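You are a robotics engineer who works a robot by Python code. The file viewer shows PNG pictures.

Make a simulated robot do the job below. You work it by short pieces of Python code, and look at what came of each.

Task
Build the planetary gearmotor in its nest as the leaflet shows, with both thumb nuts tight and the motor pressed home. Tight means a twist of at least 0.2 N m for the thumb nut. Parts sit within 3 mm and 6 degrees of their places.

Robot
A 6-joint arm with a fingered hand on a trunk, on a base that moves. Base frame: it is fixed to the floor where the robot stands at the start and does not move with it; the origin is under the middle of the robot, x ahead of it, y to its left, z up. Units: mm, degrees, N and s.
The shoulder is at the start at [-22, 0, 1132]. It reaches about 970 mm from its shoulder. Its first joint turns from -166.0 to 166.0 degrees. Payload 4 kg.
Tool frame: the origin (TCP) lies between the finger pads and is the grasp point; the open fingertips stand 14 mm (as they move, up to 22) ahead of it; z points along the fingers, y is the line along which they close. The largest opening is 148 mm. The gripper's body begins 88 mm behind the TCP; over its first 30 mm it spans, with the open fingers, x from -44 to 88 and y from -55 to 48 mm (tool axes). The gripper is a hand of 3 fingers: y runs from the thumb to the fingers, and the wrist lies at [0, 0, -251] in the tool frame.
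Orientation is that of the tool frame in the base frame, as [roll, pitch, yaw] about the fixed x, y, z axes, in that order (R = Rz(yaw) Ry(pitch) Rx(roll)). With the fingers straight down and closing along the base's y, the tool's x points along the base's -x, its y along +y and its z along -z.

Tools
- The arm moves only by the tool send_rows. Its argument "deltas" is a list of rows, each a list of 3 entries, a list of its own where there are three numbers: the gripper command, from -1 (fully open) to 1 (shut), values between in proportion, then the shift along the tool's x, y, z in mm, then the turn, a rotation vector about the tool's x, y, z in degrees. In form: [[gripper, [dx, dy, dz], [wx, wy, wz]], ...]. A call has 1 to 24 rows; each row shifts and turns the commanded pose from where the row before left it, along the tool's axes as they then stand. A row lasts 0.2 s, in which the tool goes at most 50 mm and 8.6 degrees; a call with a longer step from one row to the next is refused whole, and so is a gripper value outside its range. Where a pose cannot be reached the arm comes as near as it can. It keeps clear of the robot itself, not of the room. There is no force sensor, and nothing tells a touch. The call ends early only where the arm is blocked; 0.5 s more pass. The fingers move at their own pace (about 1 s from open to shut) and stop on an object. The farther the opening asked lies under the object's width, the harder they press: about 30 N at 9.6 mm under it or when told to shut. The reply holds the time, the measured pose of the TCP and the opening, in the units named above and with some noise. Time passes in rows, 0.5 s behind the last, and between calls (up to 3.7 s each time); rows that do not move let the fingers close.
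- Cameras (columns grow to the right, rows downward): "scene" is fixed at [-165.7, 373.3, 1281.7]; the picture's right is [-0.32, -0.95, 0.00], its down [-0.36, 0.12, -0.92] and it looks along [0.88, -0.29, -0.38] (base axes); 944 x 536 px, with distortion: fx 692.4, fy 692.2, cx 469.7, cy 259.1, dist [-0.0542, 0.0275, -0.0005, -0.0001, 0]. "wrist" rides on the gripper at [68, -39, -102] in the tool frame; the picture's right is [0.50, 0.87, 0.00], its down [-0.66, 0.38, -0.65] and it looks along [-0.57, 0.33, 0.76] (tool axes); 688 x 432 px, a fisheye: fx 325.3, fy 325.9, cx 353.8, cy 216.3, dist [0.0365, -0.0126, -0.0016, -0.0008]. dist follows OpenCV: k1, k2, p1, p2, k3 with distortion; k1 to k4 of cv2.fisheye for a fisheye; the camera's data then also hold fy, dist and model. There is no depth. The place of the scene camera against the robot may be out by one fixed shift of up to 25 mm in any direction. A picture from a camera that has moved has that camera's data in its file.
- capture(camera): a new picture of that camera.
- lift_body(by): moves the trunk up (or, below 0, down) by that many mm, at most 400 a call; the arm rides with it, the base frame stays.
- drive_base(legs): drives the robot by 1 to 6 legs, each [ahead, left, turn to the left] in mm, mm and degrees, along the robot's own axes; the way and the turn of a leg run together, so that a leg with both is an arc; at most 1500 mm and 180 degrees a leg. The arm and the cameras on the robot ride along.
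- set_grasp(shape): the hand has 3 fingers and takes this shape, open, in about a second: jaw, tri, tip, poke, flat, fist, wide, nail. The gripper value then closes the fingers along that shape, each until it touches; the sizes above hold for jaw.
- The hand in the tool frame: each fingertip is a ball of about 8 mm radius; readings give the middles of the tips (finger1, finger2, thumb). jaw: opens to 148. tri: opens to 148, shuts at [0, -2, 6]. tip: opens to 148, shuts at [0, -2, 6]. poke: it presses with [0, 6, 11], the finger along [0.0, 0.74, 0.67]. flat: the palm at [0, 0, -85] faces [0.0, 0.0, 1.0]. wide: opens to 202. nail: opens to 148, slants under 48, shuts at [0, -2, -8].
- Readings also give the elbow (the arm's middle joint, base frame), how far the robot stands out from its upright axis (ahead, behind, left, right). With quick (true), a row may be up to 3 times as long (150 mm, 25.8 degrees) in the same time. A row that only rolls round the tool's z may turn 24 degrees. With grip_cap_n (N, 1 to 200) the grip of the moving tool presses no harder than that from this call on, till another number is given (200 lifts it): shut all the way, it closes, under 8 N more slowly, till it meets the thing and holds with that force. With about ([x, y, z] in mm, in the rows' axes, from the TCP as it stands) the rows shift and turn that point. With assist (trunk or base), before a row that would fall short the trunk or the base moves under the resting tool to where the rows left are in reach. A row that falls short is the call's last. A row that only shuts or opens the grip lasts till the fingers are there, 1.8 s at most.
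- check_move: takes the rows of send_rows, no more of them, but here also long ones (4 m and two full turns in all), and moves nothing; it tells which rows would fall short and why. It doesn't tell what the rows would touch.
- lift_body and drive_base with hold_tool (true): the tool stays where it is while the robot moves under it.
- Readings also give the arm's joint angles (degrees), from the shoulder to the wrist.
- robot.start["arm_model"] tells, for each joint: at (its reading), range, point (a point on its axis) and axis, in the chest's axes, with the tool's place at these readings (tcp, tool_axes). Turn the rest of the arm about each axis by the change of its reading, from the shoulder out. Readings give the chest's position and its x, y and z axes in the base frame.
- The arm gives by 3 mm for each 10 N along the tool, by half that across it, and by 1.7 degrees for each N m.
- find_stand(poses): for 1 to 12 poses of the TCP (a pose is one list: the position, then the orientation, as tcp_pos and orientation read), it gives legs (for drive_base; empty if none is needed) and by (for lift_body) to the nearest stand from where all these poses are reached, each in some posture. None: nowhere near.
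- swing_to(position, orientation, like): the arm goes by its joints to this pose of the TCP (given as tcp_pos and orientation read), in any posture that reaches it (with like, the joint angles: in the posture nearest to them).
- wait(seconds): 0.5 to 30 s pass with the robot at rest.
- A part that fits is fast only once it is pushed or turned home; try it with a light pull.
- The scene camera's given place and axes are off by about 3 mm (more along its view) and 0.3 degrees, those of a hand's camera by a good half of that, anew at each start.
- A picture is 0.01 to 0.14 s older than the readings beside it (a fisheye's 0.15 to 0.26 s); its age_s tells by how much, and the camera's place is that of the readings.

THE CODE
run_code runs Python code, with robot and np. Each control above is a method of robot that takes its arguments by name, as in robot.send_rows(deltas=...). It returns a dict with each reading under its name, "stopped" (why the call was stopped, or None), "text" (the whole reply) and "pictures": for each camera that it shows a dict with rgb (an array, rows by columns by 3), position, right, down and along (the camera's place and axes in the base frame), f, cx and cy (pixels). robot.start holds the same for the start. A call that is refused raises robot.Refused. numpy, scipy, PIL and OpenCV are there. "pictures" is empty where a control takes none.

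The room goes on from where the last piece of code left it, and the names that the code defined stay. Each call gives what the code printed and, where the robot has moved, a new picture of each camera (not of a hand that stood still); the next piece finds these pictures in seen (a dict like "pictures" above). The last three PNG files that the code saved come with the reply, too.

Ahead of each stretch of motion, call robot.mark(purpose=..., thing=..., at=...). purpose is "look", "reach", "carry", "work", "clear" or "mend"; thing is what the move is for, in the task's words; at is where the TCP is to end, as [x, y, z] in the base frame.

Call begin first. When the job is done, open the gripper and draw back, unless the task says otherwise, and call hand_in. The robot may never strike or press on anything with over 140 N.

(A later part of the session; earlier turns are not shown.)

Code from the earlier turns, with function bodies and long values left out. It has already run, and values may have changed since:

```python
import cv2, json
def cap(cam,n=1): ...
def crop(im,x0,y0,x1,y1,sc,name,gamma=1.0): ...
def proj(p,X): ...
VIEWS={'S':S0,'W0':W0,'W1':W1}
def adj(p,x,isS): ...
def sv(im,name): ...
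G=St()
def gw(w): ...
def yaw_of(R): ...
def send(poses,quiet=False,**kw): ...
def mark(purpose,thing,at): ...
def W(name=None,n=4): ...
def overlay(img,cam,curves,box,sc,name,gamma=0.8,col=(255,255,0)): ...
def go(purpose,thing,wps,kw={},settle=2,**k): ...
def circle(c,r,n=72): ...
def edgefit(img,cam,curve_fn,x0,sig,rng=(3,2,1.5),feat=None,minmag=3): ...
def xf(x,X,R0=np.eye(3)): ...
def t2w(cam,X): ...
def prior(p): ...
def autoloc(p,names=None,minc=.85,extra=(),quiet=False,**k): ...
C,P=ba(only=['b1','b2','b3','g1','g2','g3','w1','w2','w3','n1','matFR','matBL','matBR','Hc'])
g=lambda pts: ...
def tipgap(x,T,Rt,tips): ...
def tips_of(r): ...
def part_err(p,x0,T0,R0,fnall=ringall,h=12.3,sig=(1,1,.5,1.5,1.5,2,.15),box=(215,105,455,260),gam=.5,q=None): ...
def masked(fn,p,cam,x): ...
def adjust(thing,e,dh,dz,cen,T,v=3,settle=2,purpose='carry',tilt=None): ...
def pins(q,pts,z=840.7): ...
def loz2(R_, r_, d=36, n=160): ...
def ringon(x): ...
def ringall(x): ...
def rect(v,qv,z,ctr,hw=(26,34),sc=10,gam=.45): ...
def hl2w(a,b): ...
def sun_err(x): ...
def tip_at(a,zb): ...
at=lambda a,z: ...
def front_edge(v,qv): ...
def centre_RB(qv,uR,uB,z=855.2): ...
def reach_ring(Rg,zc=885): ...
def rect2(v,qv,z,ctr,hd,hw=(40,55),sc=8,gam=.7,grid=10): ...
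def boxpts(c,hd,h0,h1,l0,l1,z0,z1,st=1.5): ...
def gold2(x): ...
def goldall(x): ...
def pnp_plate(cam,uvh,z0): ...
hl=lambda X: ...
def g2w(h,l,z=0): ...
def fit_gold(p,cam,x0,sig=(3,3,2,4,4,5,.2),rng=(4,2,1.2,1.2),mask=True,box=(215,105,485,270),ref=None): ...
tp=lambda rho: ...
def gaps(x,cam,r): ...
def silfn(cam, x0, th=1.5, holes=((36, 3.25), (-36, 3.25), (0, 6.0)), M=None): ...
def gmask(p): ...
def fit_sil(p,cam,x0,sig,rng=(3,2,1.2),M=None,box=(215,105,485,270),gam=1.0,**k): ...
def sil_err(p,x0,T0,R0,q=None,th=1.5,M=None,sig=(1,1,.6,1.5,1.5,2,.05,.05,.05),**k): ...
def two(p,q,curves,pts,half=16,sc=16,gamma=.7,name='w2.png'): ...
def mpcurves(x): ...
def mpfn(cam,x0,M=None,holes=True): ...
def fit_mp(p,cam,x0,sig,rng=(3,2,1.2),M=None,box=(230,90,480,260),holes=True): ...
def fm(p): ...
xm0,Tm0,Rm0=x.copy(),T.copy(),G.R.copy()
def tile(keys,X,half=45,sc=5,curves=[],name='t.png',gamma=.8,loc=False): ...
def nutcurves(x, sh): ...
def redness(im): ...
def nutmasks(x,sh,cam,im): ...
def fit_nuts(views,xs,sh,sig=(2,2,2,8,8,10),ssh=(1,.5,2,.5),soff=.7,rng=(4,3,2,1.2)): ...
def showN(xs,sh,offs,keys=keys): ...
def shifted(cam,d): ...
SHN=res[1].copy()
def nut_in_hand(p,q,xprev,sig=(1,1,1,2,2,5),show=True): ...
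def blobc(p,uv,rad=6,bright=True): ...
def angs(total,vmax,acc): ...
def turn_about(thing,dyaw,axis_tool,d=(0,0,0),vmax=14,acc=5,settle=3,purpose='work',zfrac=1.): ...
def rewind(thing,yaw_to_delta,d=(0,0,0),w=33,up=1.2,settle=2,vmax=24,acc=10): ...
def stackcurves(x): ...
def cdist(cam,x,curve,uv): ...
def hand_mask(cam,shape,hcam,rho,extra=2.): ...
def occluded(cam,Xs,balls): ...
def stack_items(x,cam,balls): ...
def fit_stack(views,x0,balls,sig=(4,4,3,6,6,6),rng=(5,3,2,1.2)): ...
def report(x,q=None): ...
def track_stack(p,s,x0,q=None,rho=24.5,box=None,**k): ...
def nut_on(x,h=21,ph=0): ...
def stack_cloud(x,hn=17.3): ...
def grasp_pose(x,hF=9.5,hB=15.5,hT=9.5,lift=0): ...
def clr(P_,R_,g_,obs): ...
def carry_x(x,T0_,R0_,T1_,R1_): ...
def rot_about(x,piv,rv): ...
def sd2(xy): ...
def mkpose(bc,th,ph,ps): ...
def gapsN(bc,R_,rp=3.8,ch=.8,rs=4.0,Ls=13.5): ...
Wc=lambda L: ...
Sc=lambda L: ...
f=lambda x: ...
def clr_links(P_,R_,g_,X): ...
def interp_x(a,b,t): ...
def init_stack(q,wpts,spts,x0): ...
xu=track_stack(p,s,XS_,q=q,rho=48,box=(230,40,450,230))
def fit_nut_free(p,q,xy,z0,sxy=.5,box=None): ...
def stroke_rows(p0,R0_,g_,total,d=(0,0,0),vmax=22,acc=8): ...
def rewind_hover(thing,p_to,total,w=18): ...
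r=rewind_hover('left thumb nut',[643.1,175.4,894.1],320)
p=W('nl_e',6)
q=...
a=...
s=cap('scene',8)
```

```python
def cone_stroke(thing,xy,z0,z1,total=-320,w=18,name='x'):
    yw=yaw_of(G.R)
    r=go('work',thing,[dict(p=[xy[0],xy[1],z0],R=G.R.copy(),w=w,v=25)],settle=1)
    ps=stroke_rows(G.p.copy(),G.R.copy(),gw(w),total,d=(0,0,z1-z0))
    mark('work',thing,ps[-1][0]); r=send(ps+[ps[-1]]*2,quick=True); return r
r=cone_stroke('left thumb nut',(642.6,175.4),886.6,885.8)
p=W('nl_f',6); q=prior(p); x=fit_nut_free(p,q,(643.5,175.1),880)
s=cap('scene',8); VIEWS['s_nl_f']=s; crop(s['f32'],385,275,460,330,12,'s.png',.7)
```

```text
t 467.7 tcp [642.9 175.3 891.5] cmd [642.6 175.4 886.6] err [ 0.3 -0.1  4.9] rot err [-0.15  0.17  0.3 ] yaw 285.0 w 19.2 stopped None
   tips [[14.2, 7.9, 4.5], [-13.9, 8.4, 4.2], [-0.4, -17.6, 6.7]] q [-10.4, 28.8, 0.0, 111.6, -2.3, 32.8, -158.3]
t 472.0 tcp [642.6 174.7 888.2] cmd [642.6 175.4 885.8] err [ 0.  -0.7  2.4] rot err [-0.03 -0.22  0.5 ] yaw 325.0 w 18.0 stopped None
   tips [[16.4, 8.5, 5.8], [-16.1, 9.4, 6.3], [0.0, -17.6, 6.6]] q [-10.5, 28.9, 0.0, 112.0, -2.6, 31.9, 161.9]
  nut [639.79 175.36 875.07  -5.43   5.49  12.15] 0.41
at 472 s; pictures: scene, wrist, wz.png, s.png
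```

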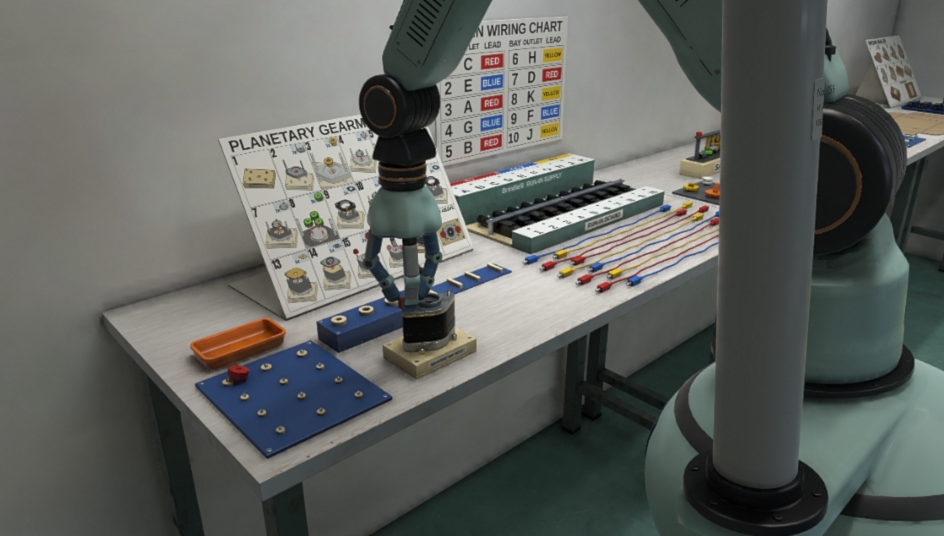

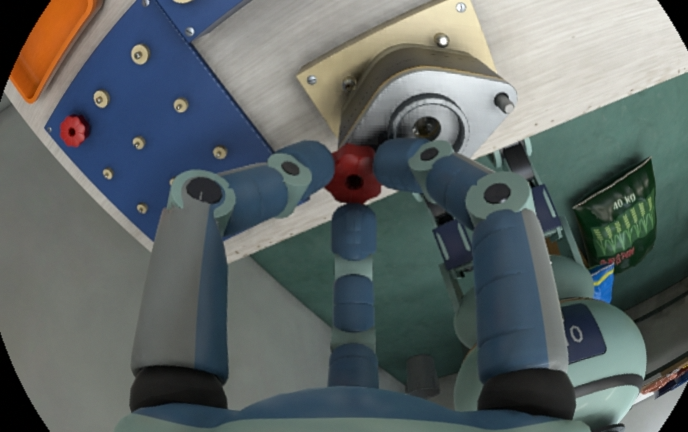

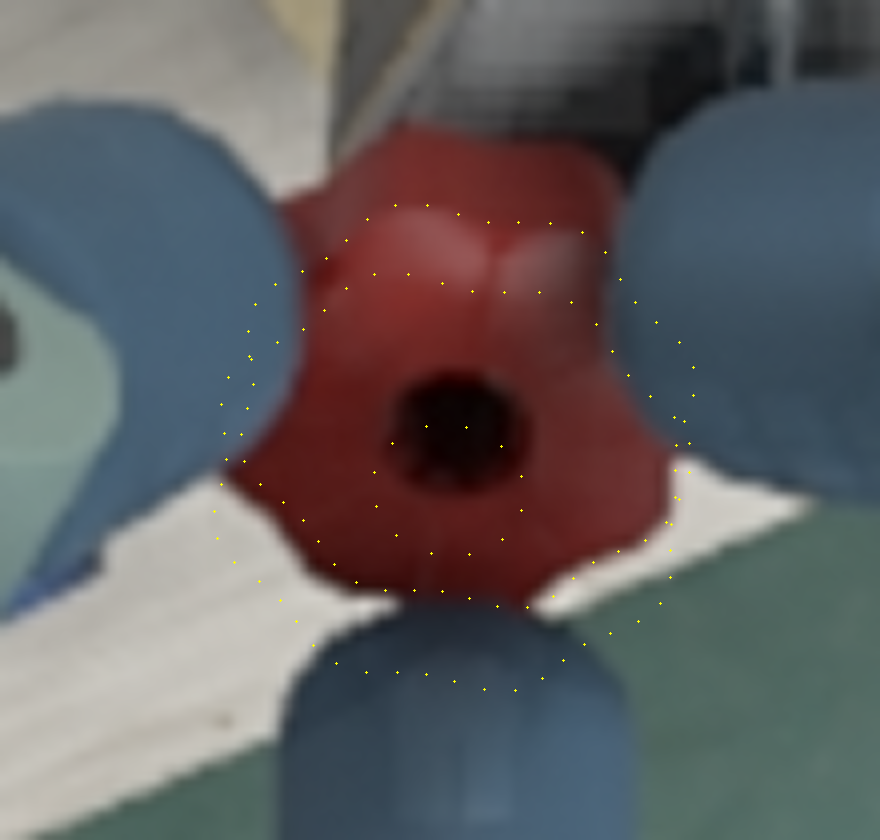

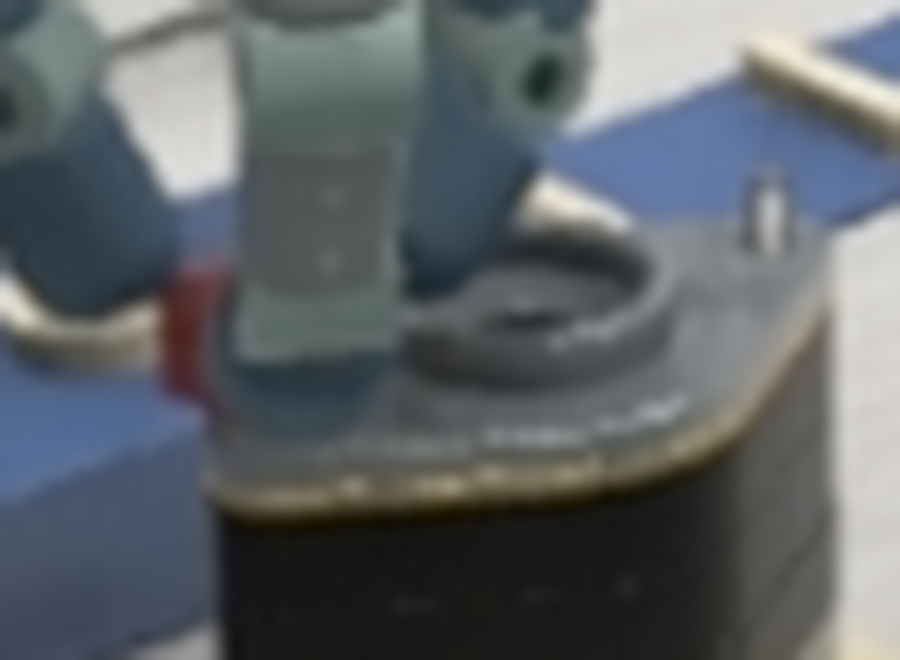

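```python
r=go('work','left thumb nut',[dict(p=[642.9,175.1,894.5],yaw=325,w=18,v=25)],settle=3)
p=W('nl_g',6); q=prior(p)
x=fit_nut_free(p,q,(643.7,175.2),877.5)
a=[cv2.resize(np.clip(VIEWS[k]['f32'][110:230,290:420],0,255),None,fx=6,fy=6,interpolation=cv2.INTER_LANCZOS4) for k in ['nl_d','nl_g']]
sv((255*(np.clip(np.hstack(a),0,255)/255)**.7).astype(np.uint8),'t.png')
s=cap('scene',8); VIEWS['s_nl_g']=s
a=[cv2.resize(np.clip(VIEWS[k]['f32'][280:325,390:440],0,255),None,fx=16,fy=16,interpolation=cv2.INTER_LANCZOS4) for k in ['s_nl_d','s_nl_g']]
sv((255*(np.clip(np.hstack(a),0,255)/255)**.7).astype(np.uint8),'s.png')
```

```text
t 472.9 tcp [643.7 174.1 896.3] cmd [642.9 175.1 894.5] err [ 0.8 -1.   1.8] rot err [-0.11 -0.16  0.5 ] yaw 325.0 w 17.7 stopped None
   tips [[12.9, 8.3, 4.9], [-14.0, 8.0, 5.6], [-0.1, -15.5, 5.9]] q [-10.4, 28.1, 0.0, 111.8, -2.5, 33.0, 161.8]
  nut [643.54 175.4  877.17   0.41  -4.47   9.66] 0.36
at 473 s; pictures: scene, wrist, wz.png, t.png, s.png
```

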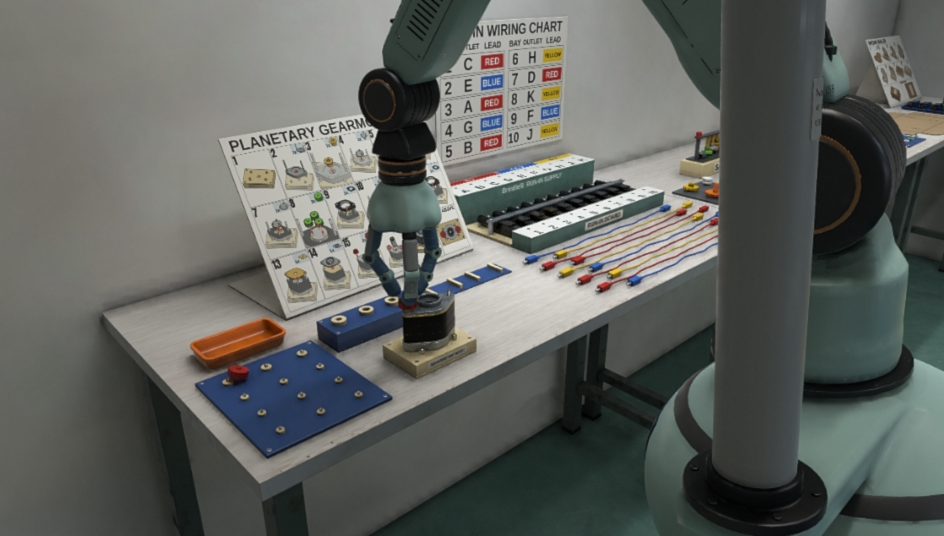

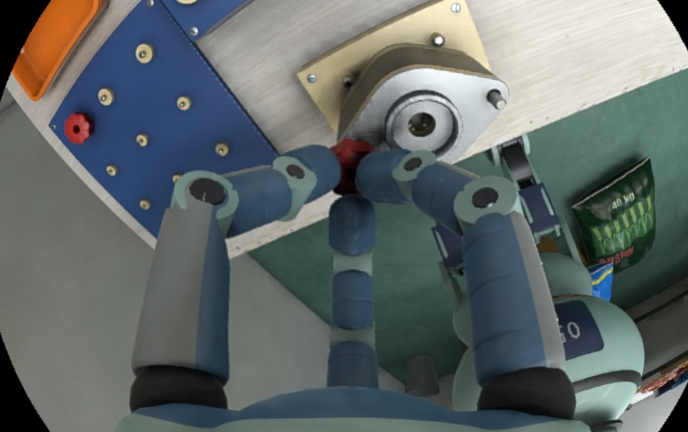

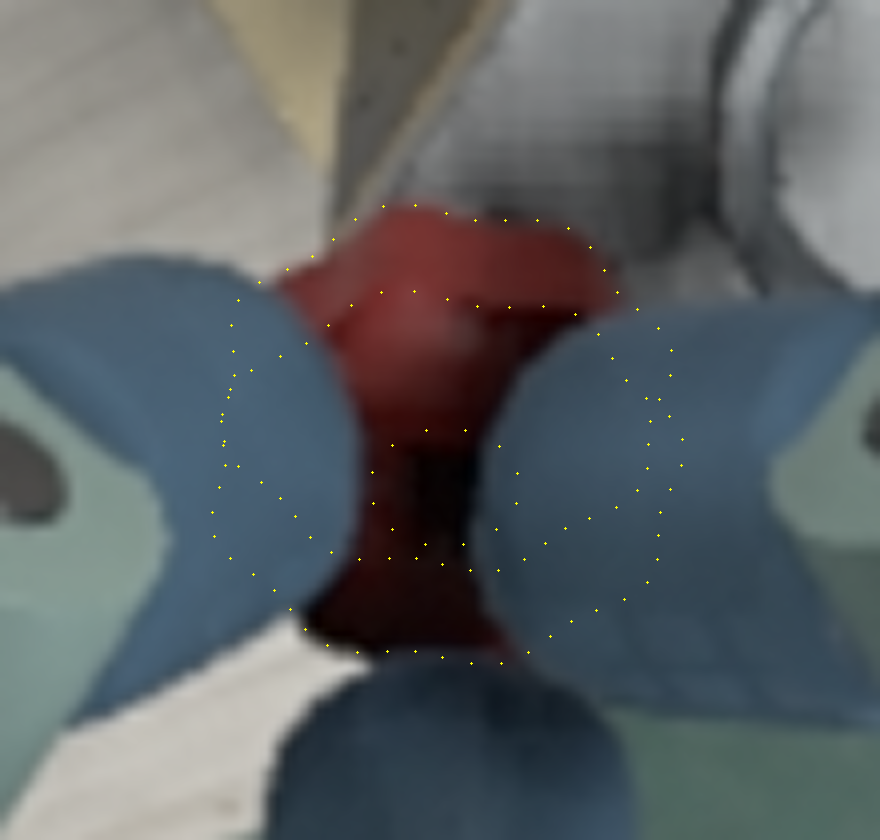

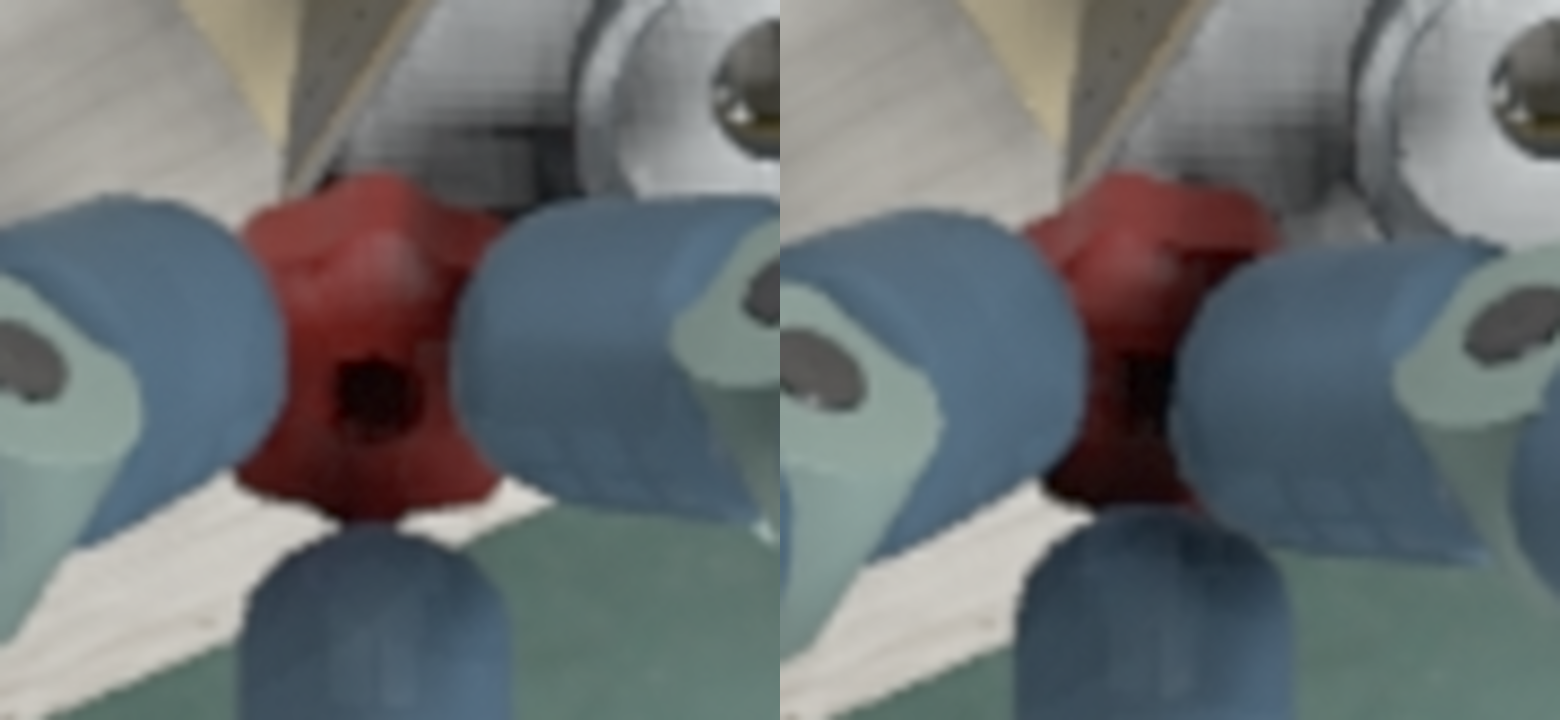

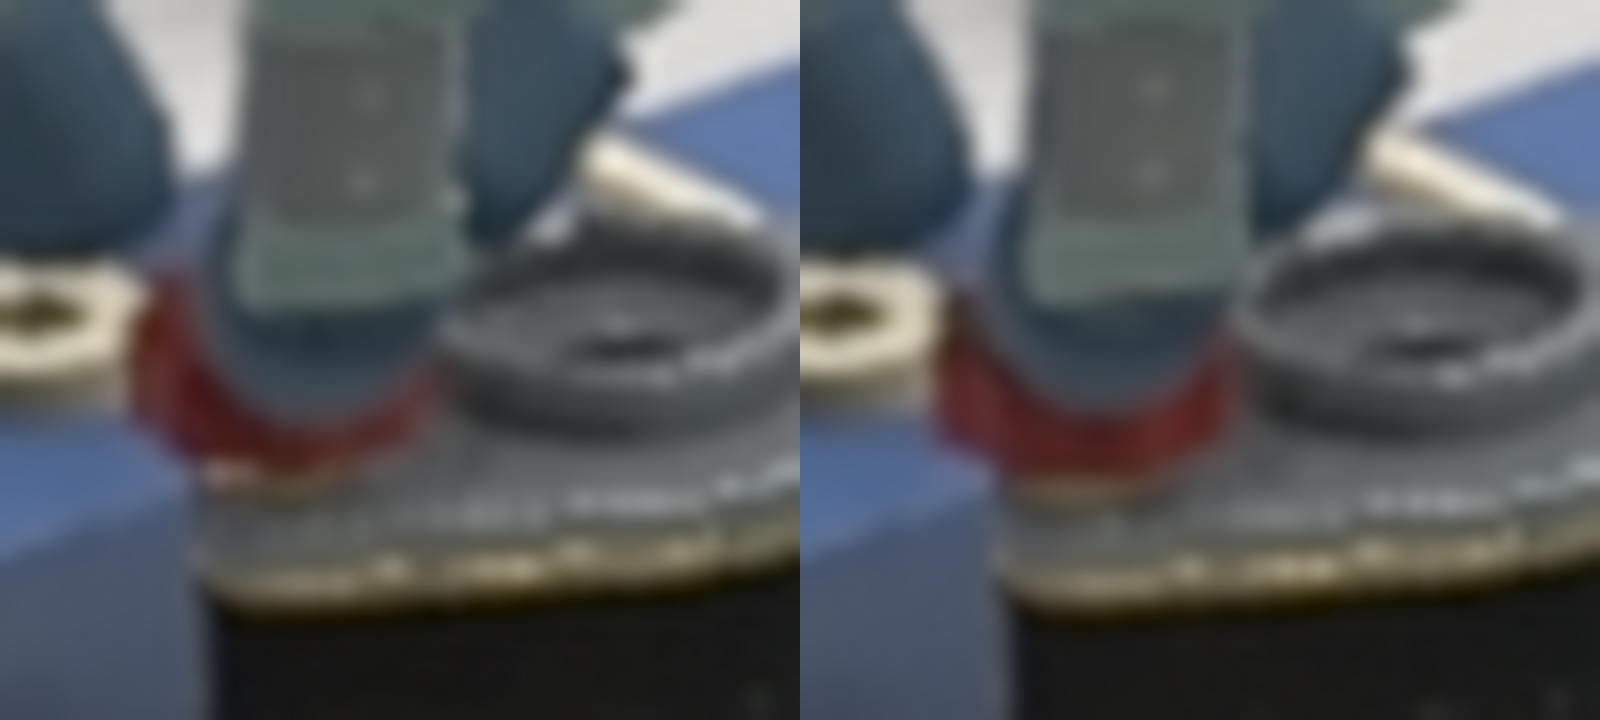

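```python
def rewind_hover(thing,p_to,total,w=18,wopen=26):
    ps=stroke_rows(G.p.copy(),G.R.copy(),gw(w),total,d=np.array(p_to)-G.p)
    n=len(ps); ps=[(a,b,gw(wopen) if i<n//2 else gw(w)) for i,(a,b,c) in enumerate(ps)]
    mark('work',thing,ps[-1][0]); return send(ps+[ps[-1]]*2,quick=True)
r=rewind_hover('left thumb nut',[642.2,175.8,893.0],320)
p=W('nl_h',6); q=autoloc(p); print(t2w(q,[0,0,0])); x=fit_nut_free(p,q,(643.3,175.2),877.2)
s=cap('scene',8); VIEWS['s_nl_h']=s
overlay(s['f32'],C['S'],[circle((x[0],x[1],862.3),7,24),circle((x[0],x[1],x[2]),12.85,24),xf(xu,circle((0,0,0),17.1,24))],(390,280,440,325),20,'s.png',gamma=.7)
```

```text
t 476.8 tcp [642.5 173.4 894.3] cmd [642.2 175.8 893. ] err [ 0.3 -2.4  1.3] rot err [ 0.  -0.   0.6] yaw 285.0 w 18.4 stopped None
   tips [[15.1, 8.9, 6.4], [-15.4, 9.2, 5.8], [-0.2, -17.5, 6.1]] q [-10.5, 28.2, 0.0, 111.9, -2.5, 32.9, -158.3]
  loc shift [0.07 0.3  0.23] [-0.03 -0.04 -0.03] {'bsFL': 0.04}
[643.25 175.06 895.13]
  nut [643.49 175.93 875.35  -0.75   0.18   7.58] 0.24
at 477 s; pictures: scene, wrist, wz.png, s.png
```

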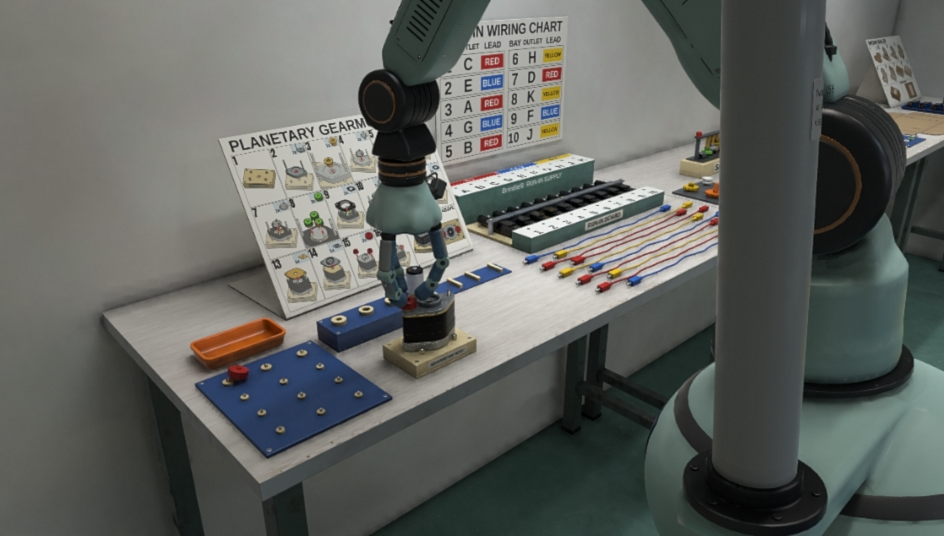

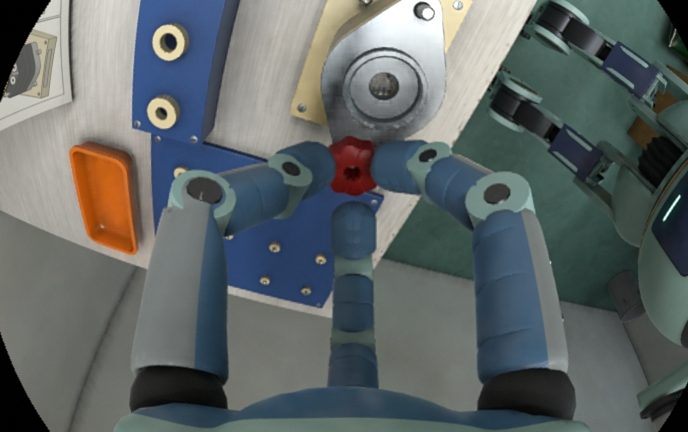

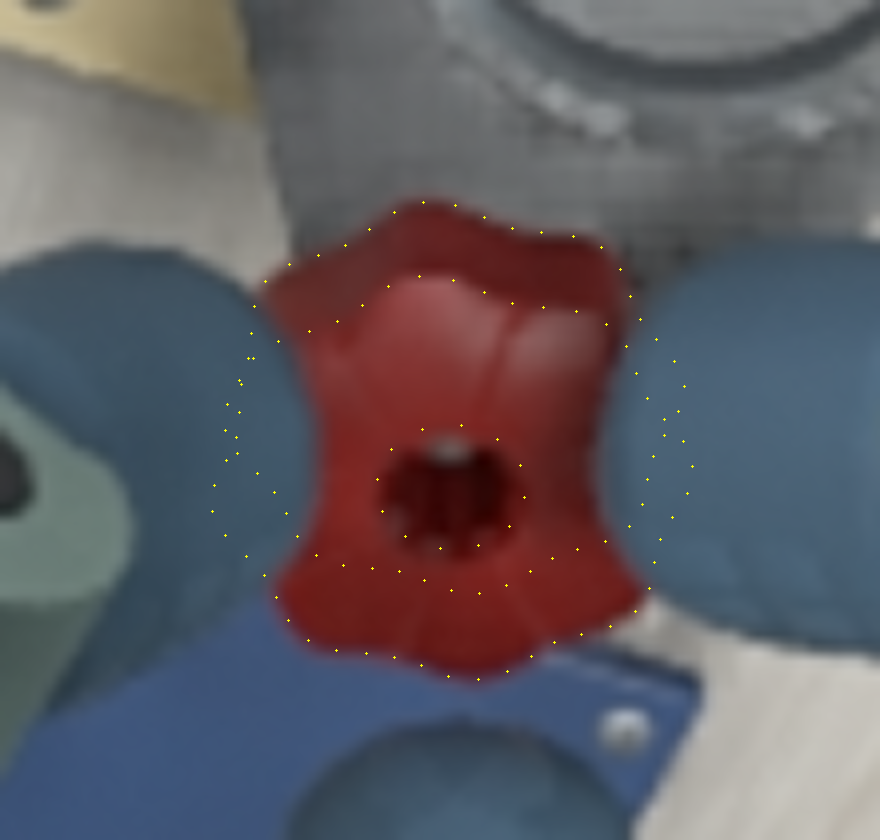

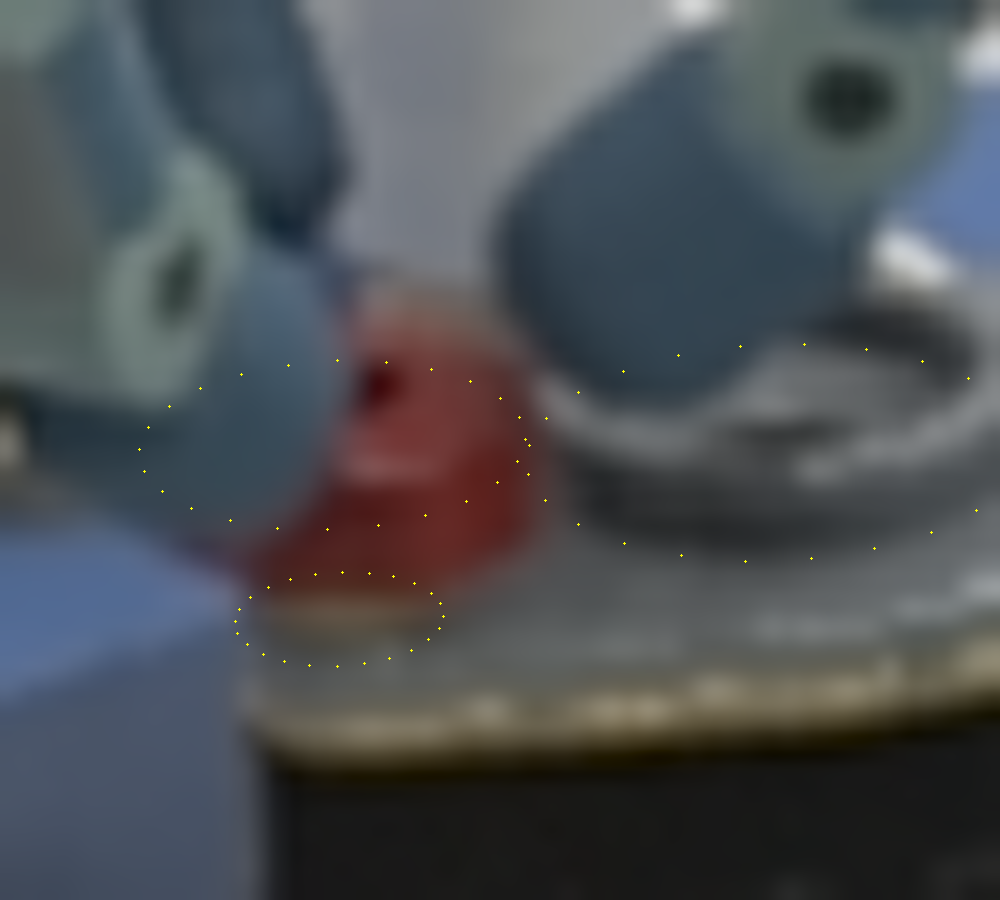

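```python
def plate_loc(p,q=None,x0=None,rho=17,sig=(1.5,1.5,1.5,.15,.15,.5),show=False):
    q=prior(p) if q is None else q
    x0=np.r_[xu if x0 is None else x0,xm0[6:]]
    im=p['f32']; hsv=im
    blue=(im[...,2]>im[...,0]*1.25)|((im[...,1]>im[...,0]*1.12)&(im[...,1]>im[...,2]*.98))|(im[...,0]>im[...,1]*1.5)
    bad=cv2.dilate(blue.astype(np.uint8),np.ones((5,5),np.uint8))>0
    def masks(x):
        cs=mpcurves(x); out=[]
        for i in (0,4,5):
            uv=np.round(proj(q,cs[i])).astype(int); ok=(uv[:,0]>4)&(uv[:,0]<684)&(uv[:,1]>4)&(uv[:,1]<428)
            m=ok.copy(); m[ok]=~bad[uv[ok,1],uv[ok,0]]; out.append(m.astype(float))
        return out
    x=x0.copy()
    for rng in ((3,2),(1.5,1.2)):
        M=masks(x); fn=lambda y:[(mpcurves(np.r_[y,xm0[6:]])[i],m) for i,m in zip((0,4,5),M)]
        y,e,n=edgefit(im,q,fn,x[:6] if rng[0]<2 else x0[:6],np.array(sig),rng=rng); x=np.r_[y,xm0[6:]]
    if show:
        u=proj(q,x[None,:3])[0].astype(int); b=(max(0,u[0]-110),max(0,u[1]-100)); overlay(im,q,[c[m>0] for c,m in fn(x[:6])],(b[0],b[1],b[0]+220,b[1]+200),5,'w2.png',gamma=.8)
    return x[:6],e,n
def nut_on(p,side,z0,q=None,show=False,x0=None):
    q=prior(p) if q is None else q
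    xp,e,n=plate_loc(p,q,x0=x0,show=show); c=xf(xp,[[0,36*side,z0]])[0]
    best=None
    for ph in (0,15,30):
        try: res=fit_nuts([(p['f32'],q)],np.r_[c,xp[3],xp[4],ph][None],SHN,sig=(.15,.15,2,.3,.3,12),ssh=(.02,.02,.05,.1),soff=.01,rng=(4,3,2,1.2))
        except ValueError: continue
        if best is None or res[3]<best[3]: best=res
    x=best[0][0]; T=t2w(q,[0,0,0])
    print('  plate',xp.round(2),e,n,'| nut h',round(x[2]-xp[2],2),'dxy',(x[:2]-c[:2]).round(2),'phase',round(x[5]%45,1),'e',round(best[3],2),'| stud-T',(c-[0,0,z0]-T).round(2))
    if show:
        u=proj(q,x[None,:3])[0].astype(int); overlay(p['f32'],q,[c_[::2] for c_ in nutcurves(x,SHN)[0]],(u[0]-55,u[1]-60,u[0]+55,u[1]+45),8,'wz.png')
    return xp,x,T
for k,z in [('nl_a',17),('nl_d',16),('nl_e',16),('nl_g',15),('nl_h',14.5)]:
    print(k); nut_on(VIEWS[k],1,z,show=(k=='nl_h'))
```

```text
nl_a
  plate [658.44 141.8  861.61   1.53   0.63  22.73] 0.39 180 | nut h 17.57 dxy [-0.64  0.23] phase 19.4 e 0.26 | stud-T [  0.11  -0.52 -33.45]
nl_d
  plate [658.3  141.91 862.25  -0.13   0.87  22.62] 0.3 145 | nut h 15.9 dxy [-0.99  0.14] phase 38.0 e 0.33 | stud-T [  0.11   0.97 -34.16]
nl_e
  plate [657.68 141.25 861.     1.13   0.8   22.54] 0.39 201 | nut h 16.32 dxy [-0.82  0.19] phase 37.8 e 0.24 | stud-T [  0.13  -0.11 -34.23]
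nl_g
  plate [658.01 141.69 861.62  -0.35   0.84  22.84] 0.31 158 | nut h 14.52 dxy [-0.03  1.7 ] phase 19.9 e 0.29 | stud-T [ -0.36   0.84 -34.92]
nl_h
  plate [658.81 141.63 861.26   0.8    0.58  23.1 ] 0.38 197 | nut h 15.13 dxy [-0.86  0.31] phase 7.6 e 0.24 | stud-T [  1.71  -0.07 -33.04]
at 477 s; pictures: w2.png, wz.png
```

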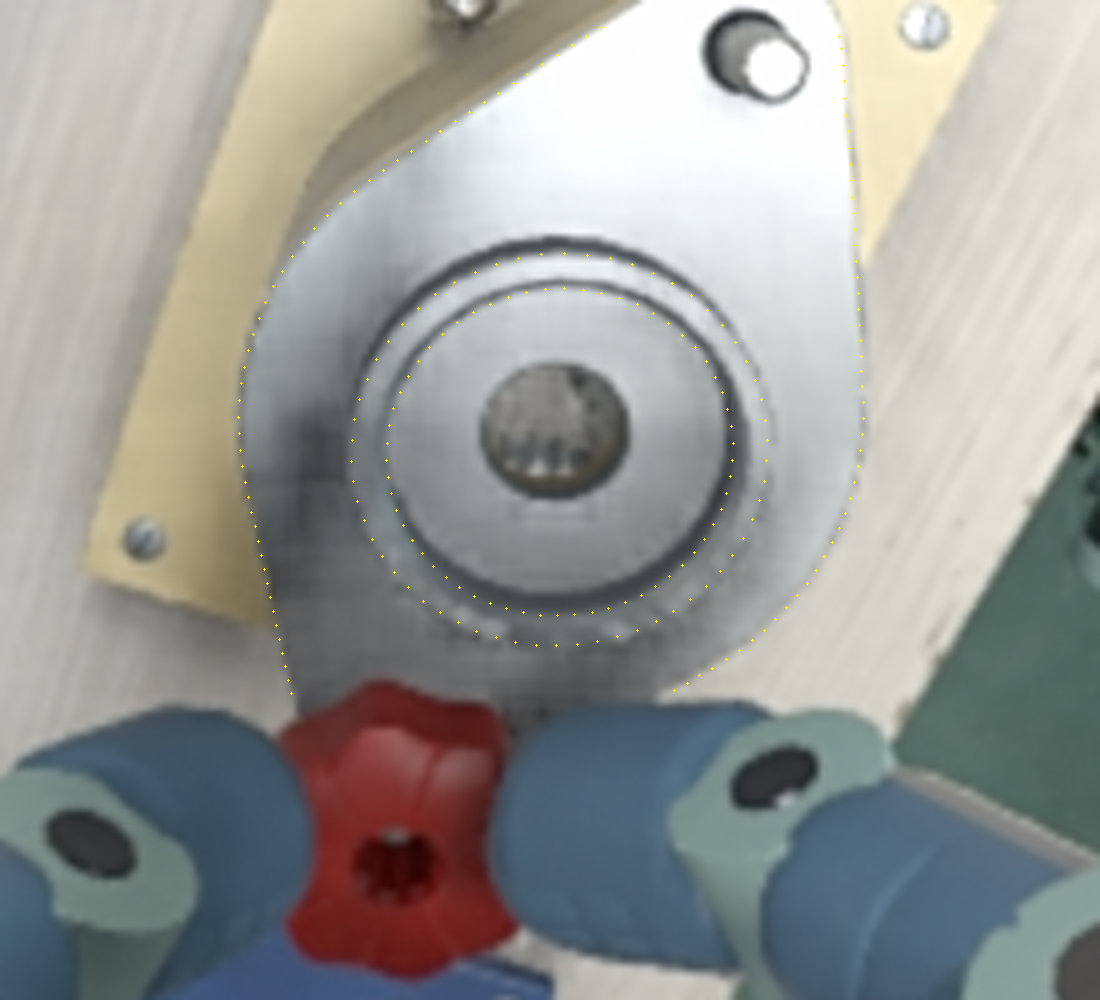

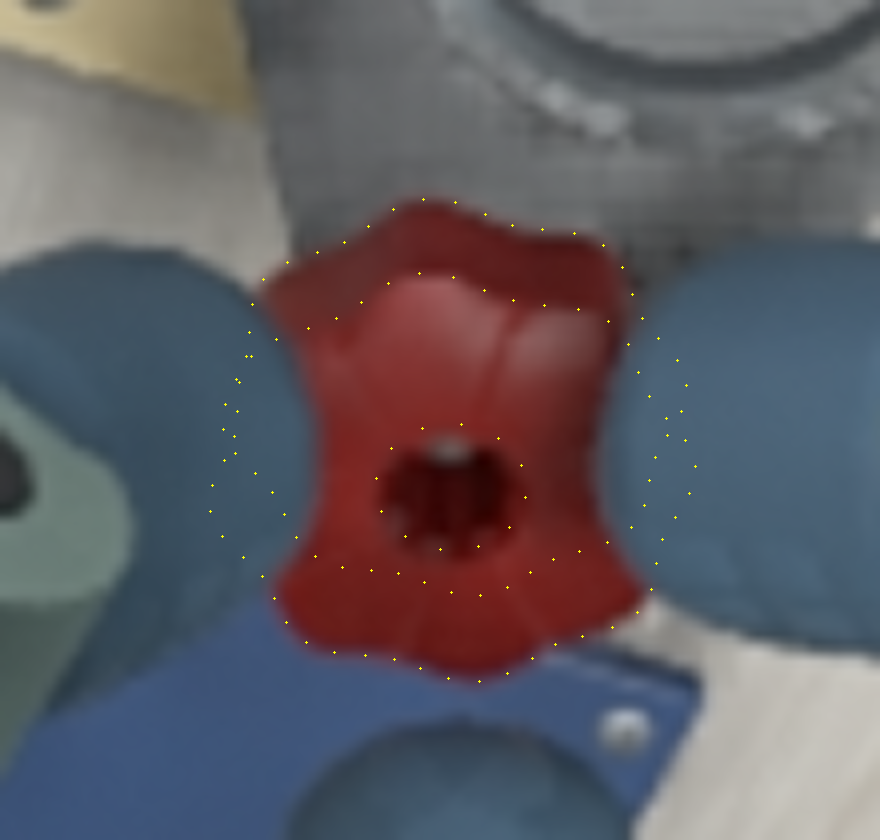

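```python
r=cone_stroke('left thumb nut',(642.6,175.9),885.5,885.2)
p=W('nl_i',6); nut_on(p,1,14,q=adj(prior(p),np.r_[0,0,0,0,0,0],0),show=True)
s=cap('scene',8); VIEWS['s_nl_i']=s; crop(s['f32'],385,275,460,330,12,'s.png',.7)
```

```text
t 477.6 tcp [642.3 174.4 890.7] cmd [642.6 175.9 885.5] err [-0.3 -1.5  5.2] rot err [ 0.03 -0.1   0.5 ] yaw 285.0 w 18.9 stopped None
   tips [[15.1, 8.9, 6.4], [-15.4, 9.2, 5.8], [-0.5, -16.1, 5.9]] q [-10.5, 28.9, 0.0, 111.8, -2.6, 32.3, -158.2]
t 481.9 tcp [643.4 172.8 890.9] cmd [642.6 175.9 885.2] err [ 0.8 -3.1  5.7] rot err [-0.11 -0.16  0.3 ] yaw 325.0 w 19.4 stopped None
   tips [[12.7, 5.0, 4.8], [-12.3, 8.4, 4.7], [-0.4, -12.7, 4.0]] q [-10.5, 28.8, 0.0, 112.0, -2.8, 32.0, 162.2]
  plate [660.1  141.69 863.15  -0.15   0.25  22.66] 0.3 83 | nut h 12.28 dxy [-0.17  1.1 ] phase 17.6 e 0.3 | stud-T [  1.63  -0.18 -23.77]
at 482 s; pictures: scene, wrist, w2.png, wz.png, s.png
```

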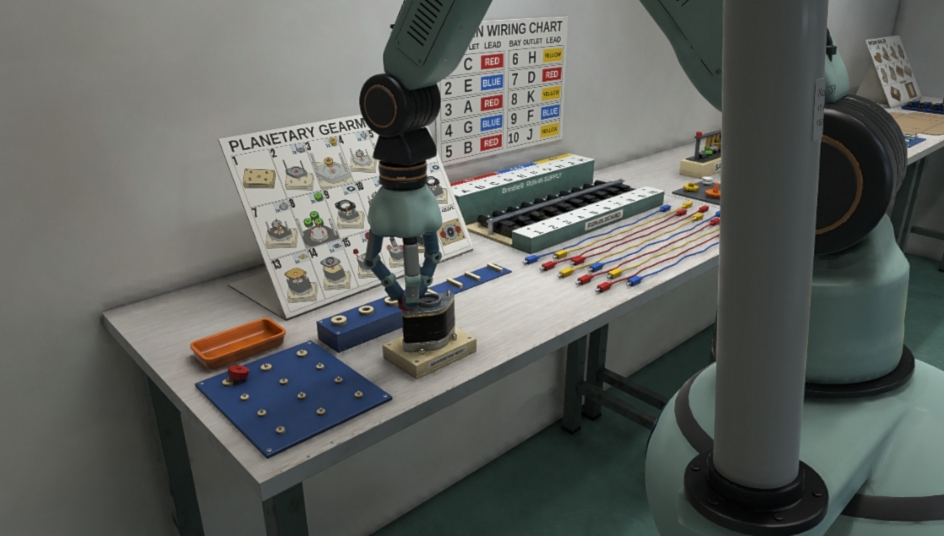

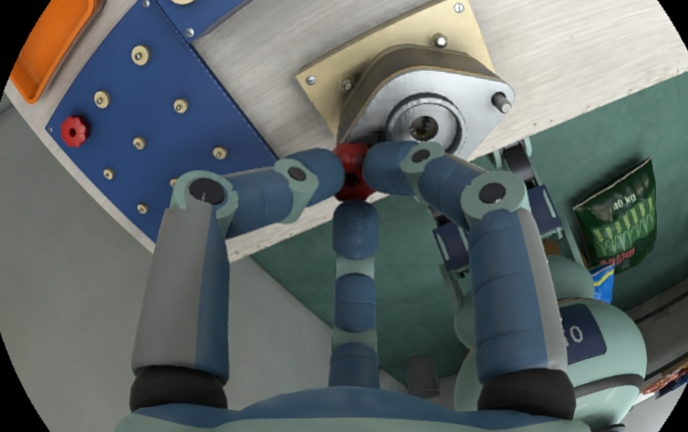

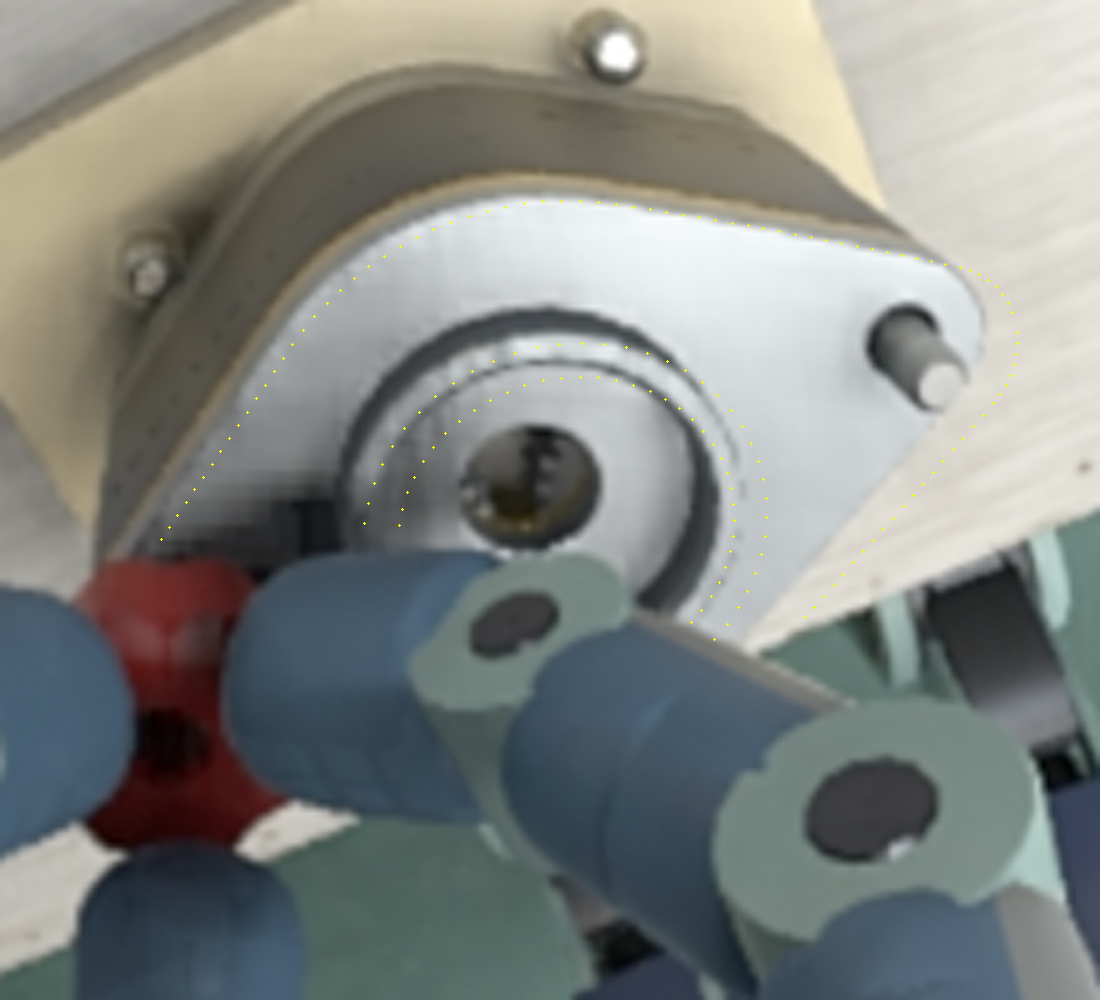

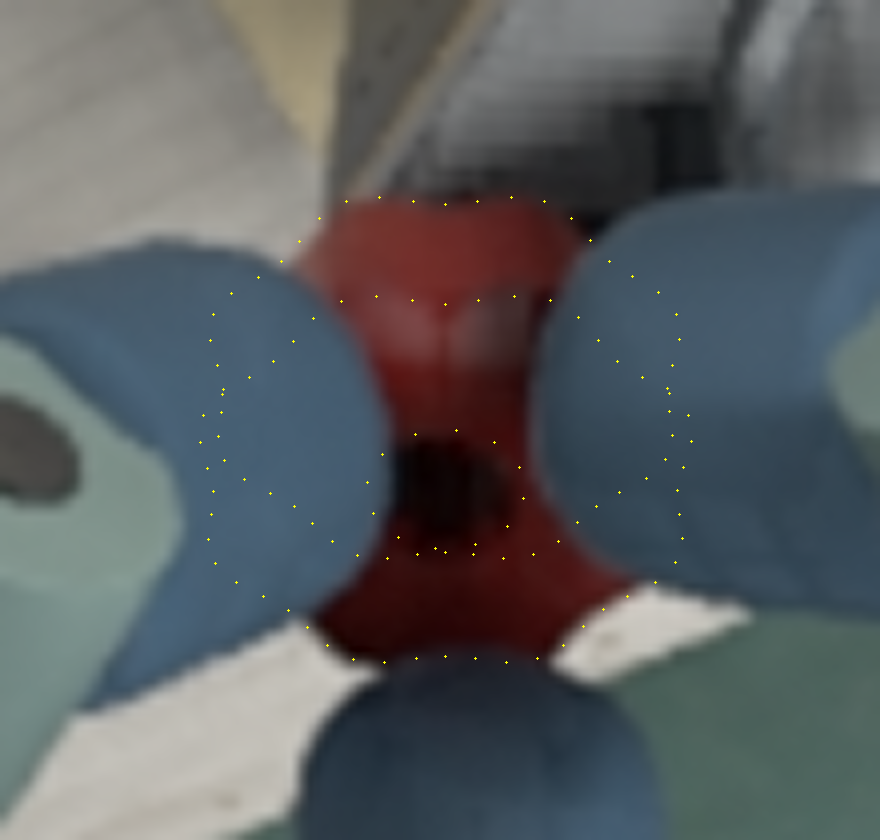

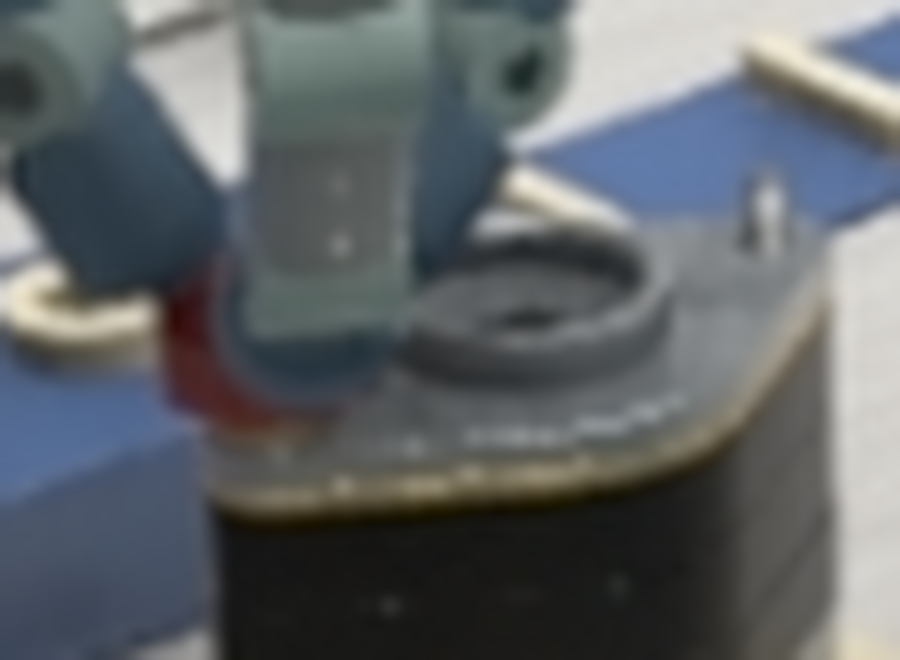

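```python
r=go('work','left thumb nut',[dict(p=[642.6,175.9,893.5],yaw=325,w=19,v=25,b=0),dict(p=[642.6,175.9,893.5],yaw=39,w=34,v=40)],settle=3,kw=dict(grip_cap_n=200))
p=W('nl_j',6); q=autoloc(p); nut_on(p,1,14.3,q=q,show=True)
s=cap('scene',8); VIEWS['s_nl_j']=s; crop(s['f32'],385,275,460,330,12,'s.png',.7)
```

```text
t 485.2 tcp [643.3 173.9 896. ] cmd [642.6 175.9 893.5] err [ 0.7 -2.   2.5] rot err [ 0.18 -0.37  0.4 ] yaw 39.0 w 34.5 stopped None
   tips [[21.0, 11.8, 5.8], [-20.6, 12.0, 6.7], [-0.6, -25.1, 6.0]] q [-10.5, 28.0, 0.0, 112.3, -2.6, 32.3, 87.9]
  loc shift [-0.71 -1.16  0.6 ] [-0.17 -0.08  0.08] {'bsFR': 0.12}
  plate [659.03 141.75 862.98   0.67   0.05  22.3 ] 0.31 107 | nut h 13.84 dxy [-0.7  -0.49] phase 17.2 e 0.31 | stud-T [  0.56   0.81 -32.47]
at 485 s; pictures: scene, wrist, w2.png, wz.png, s.png
```

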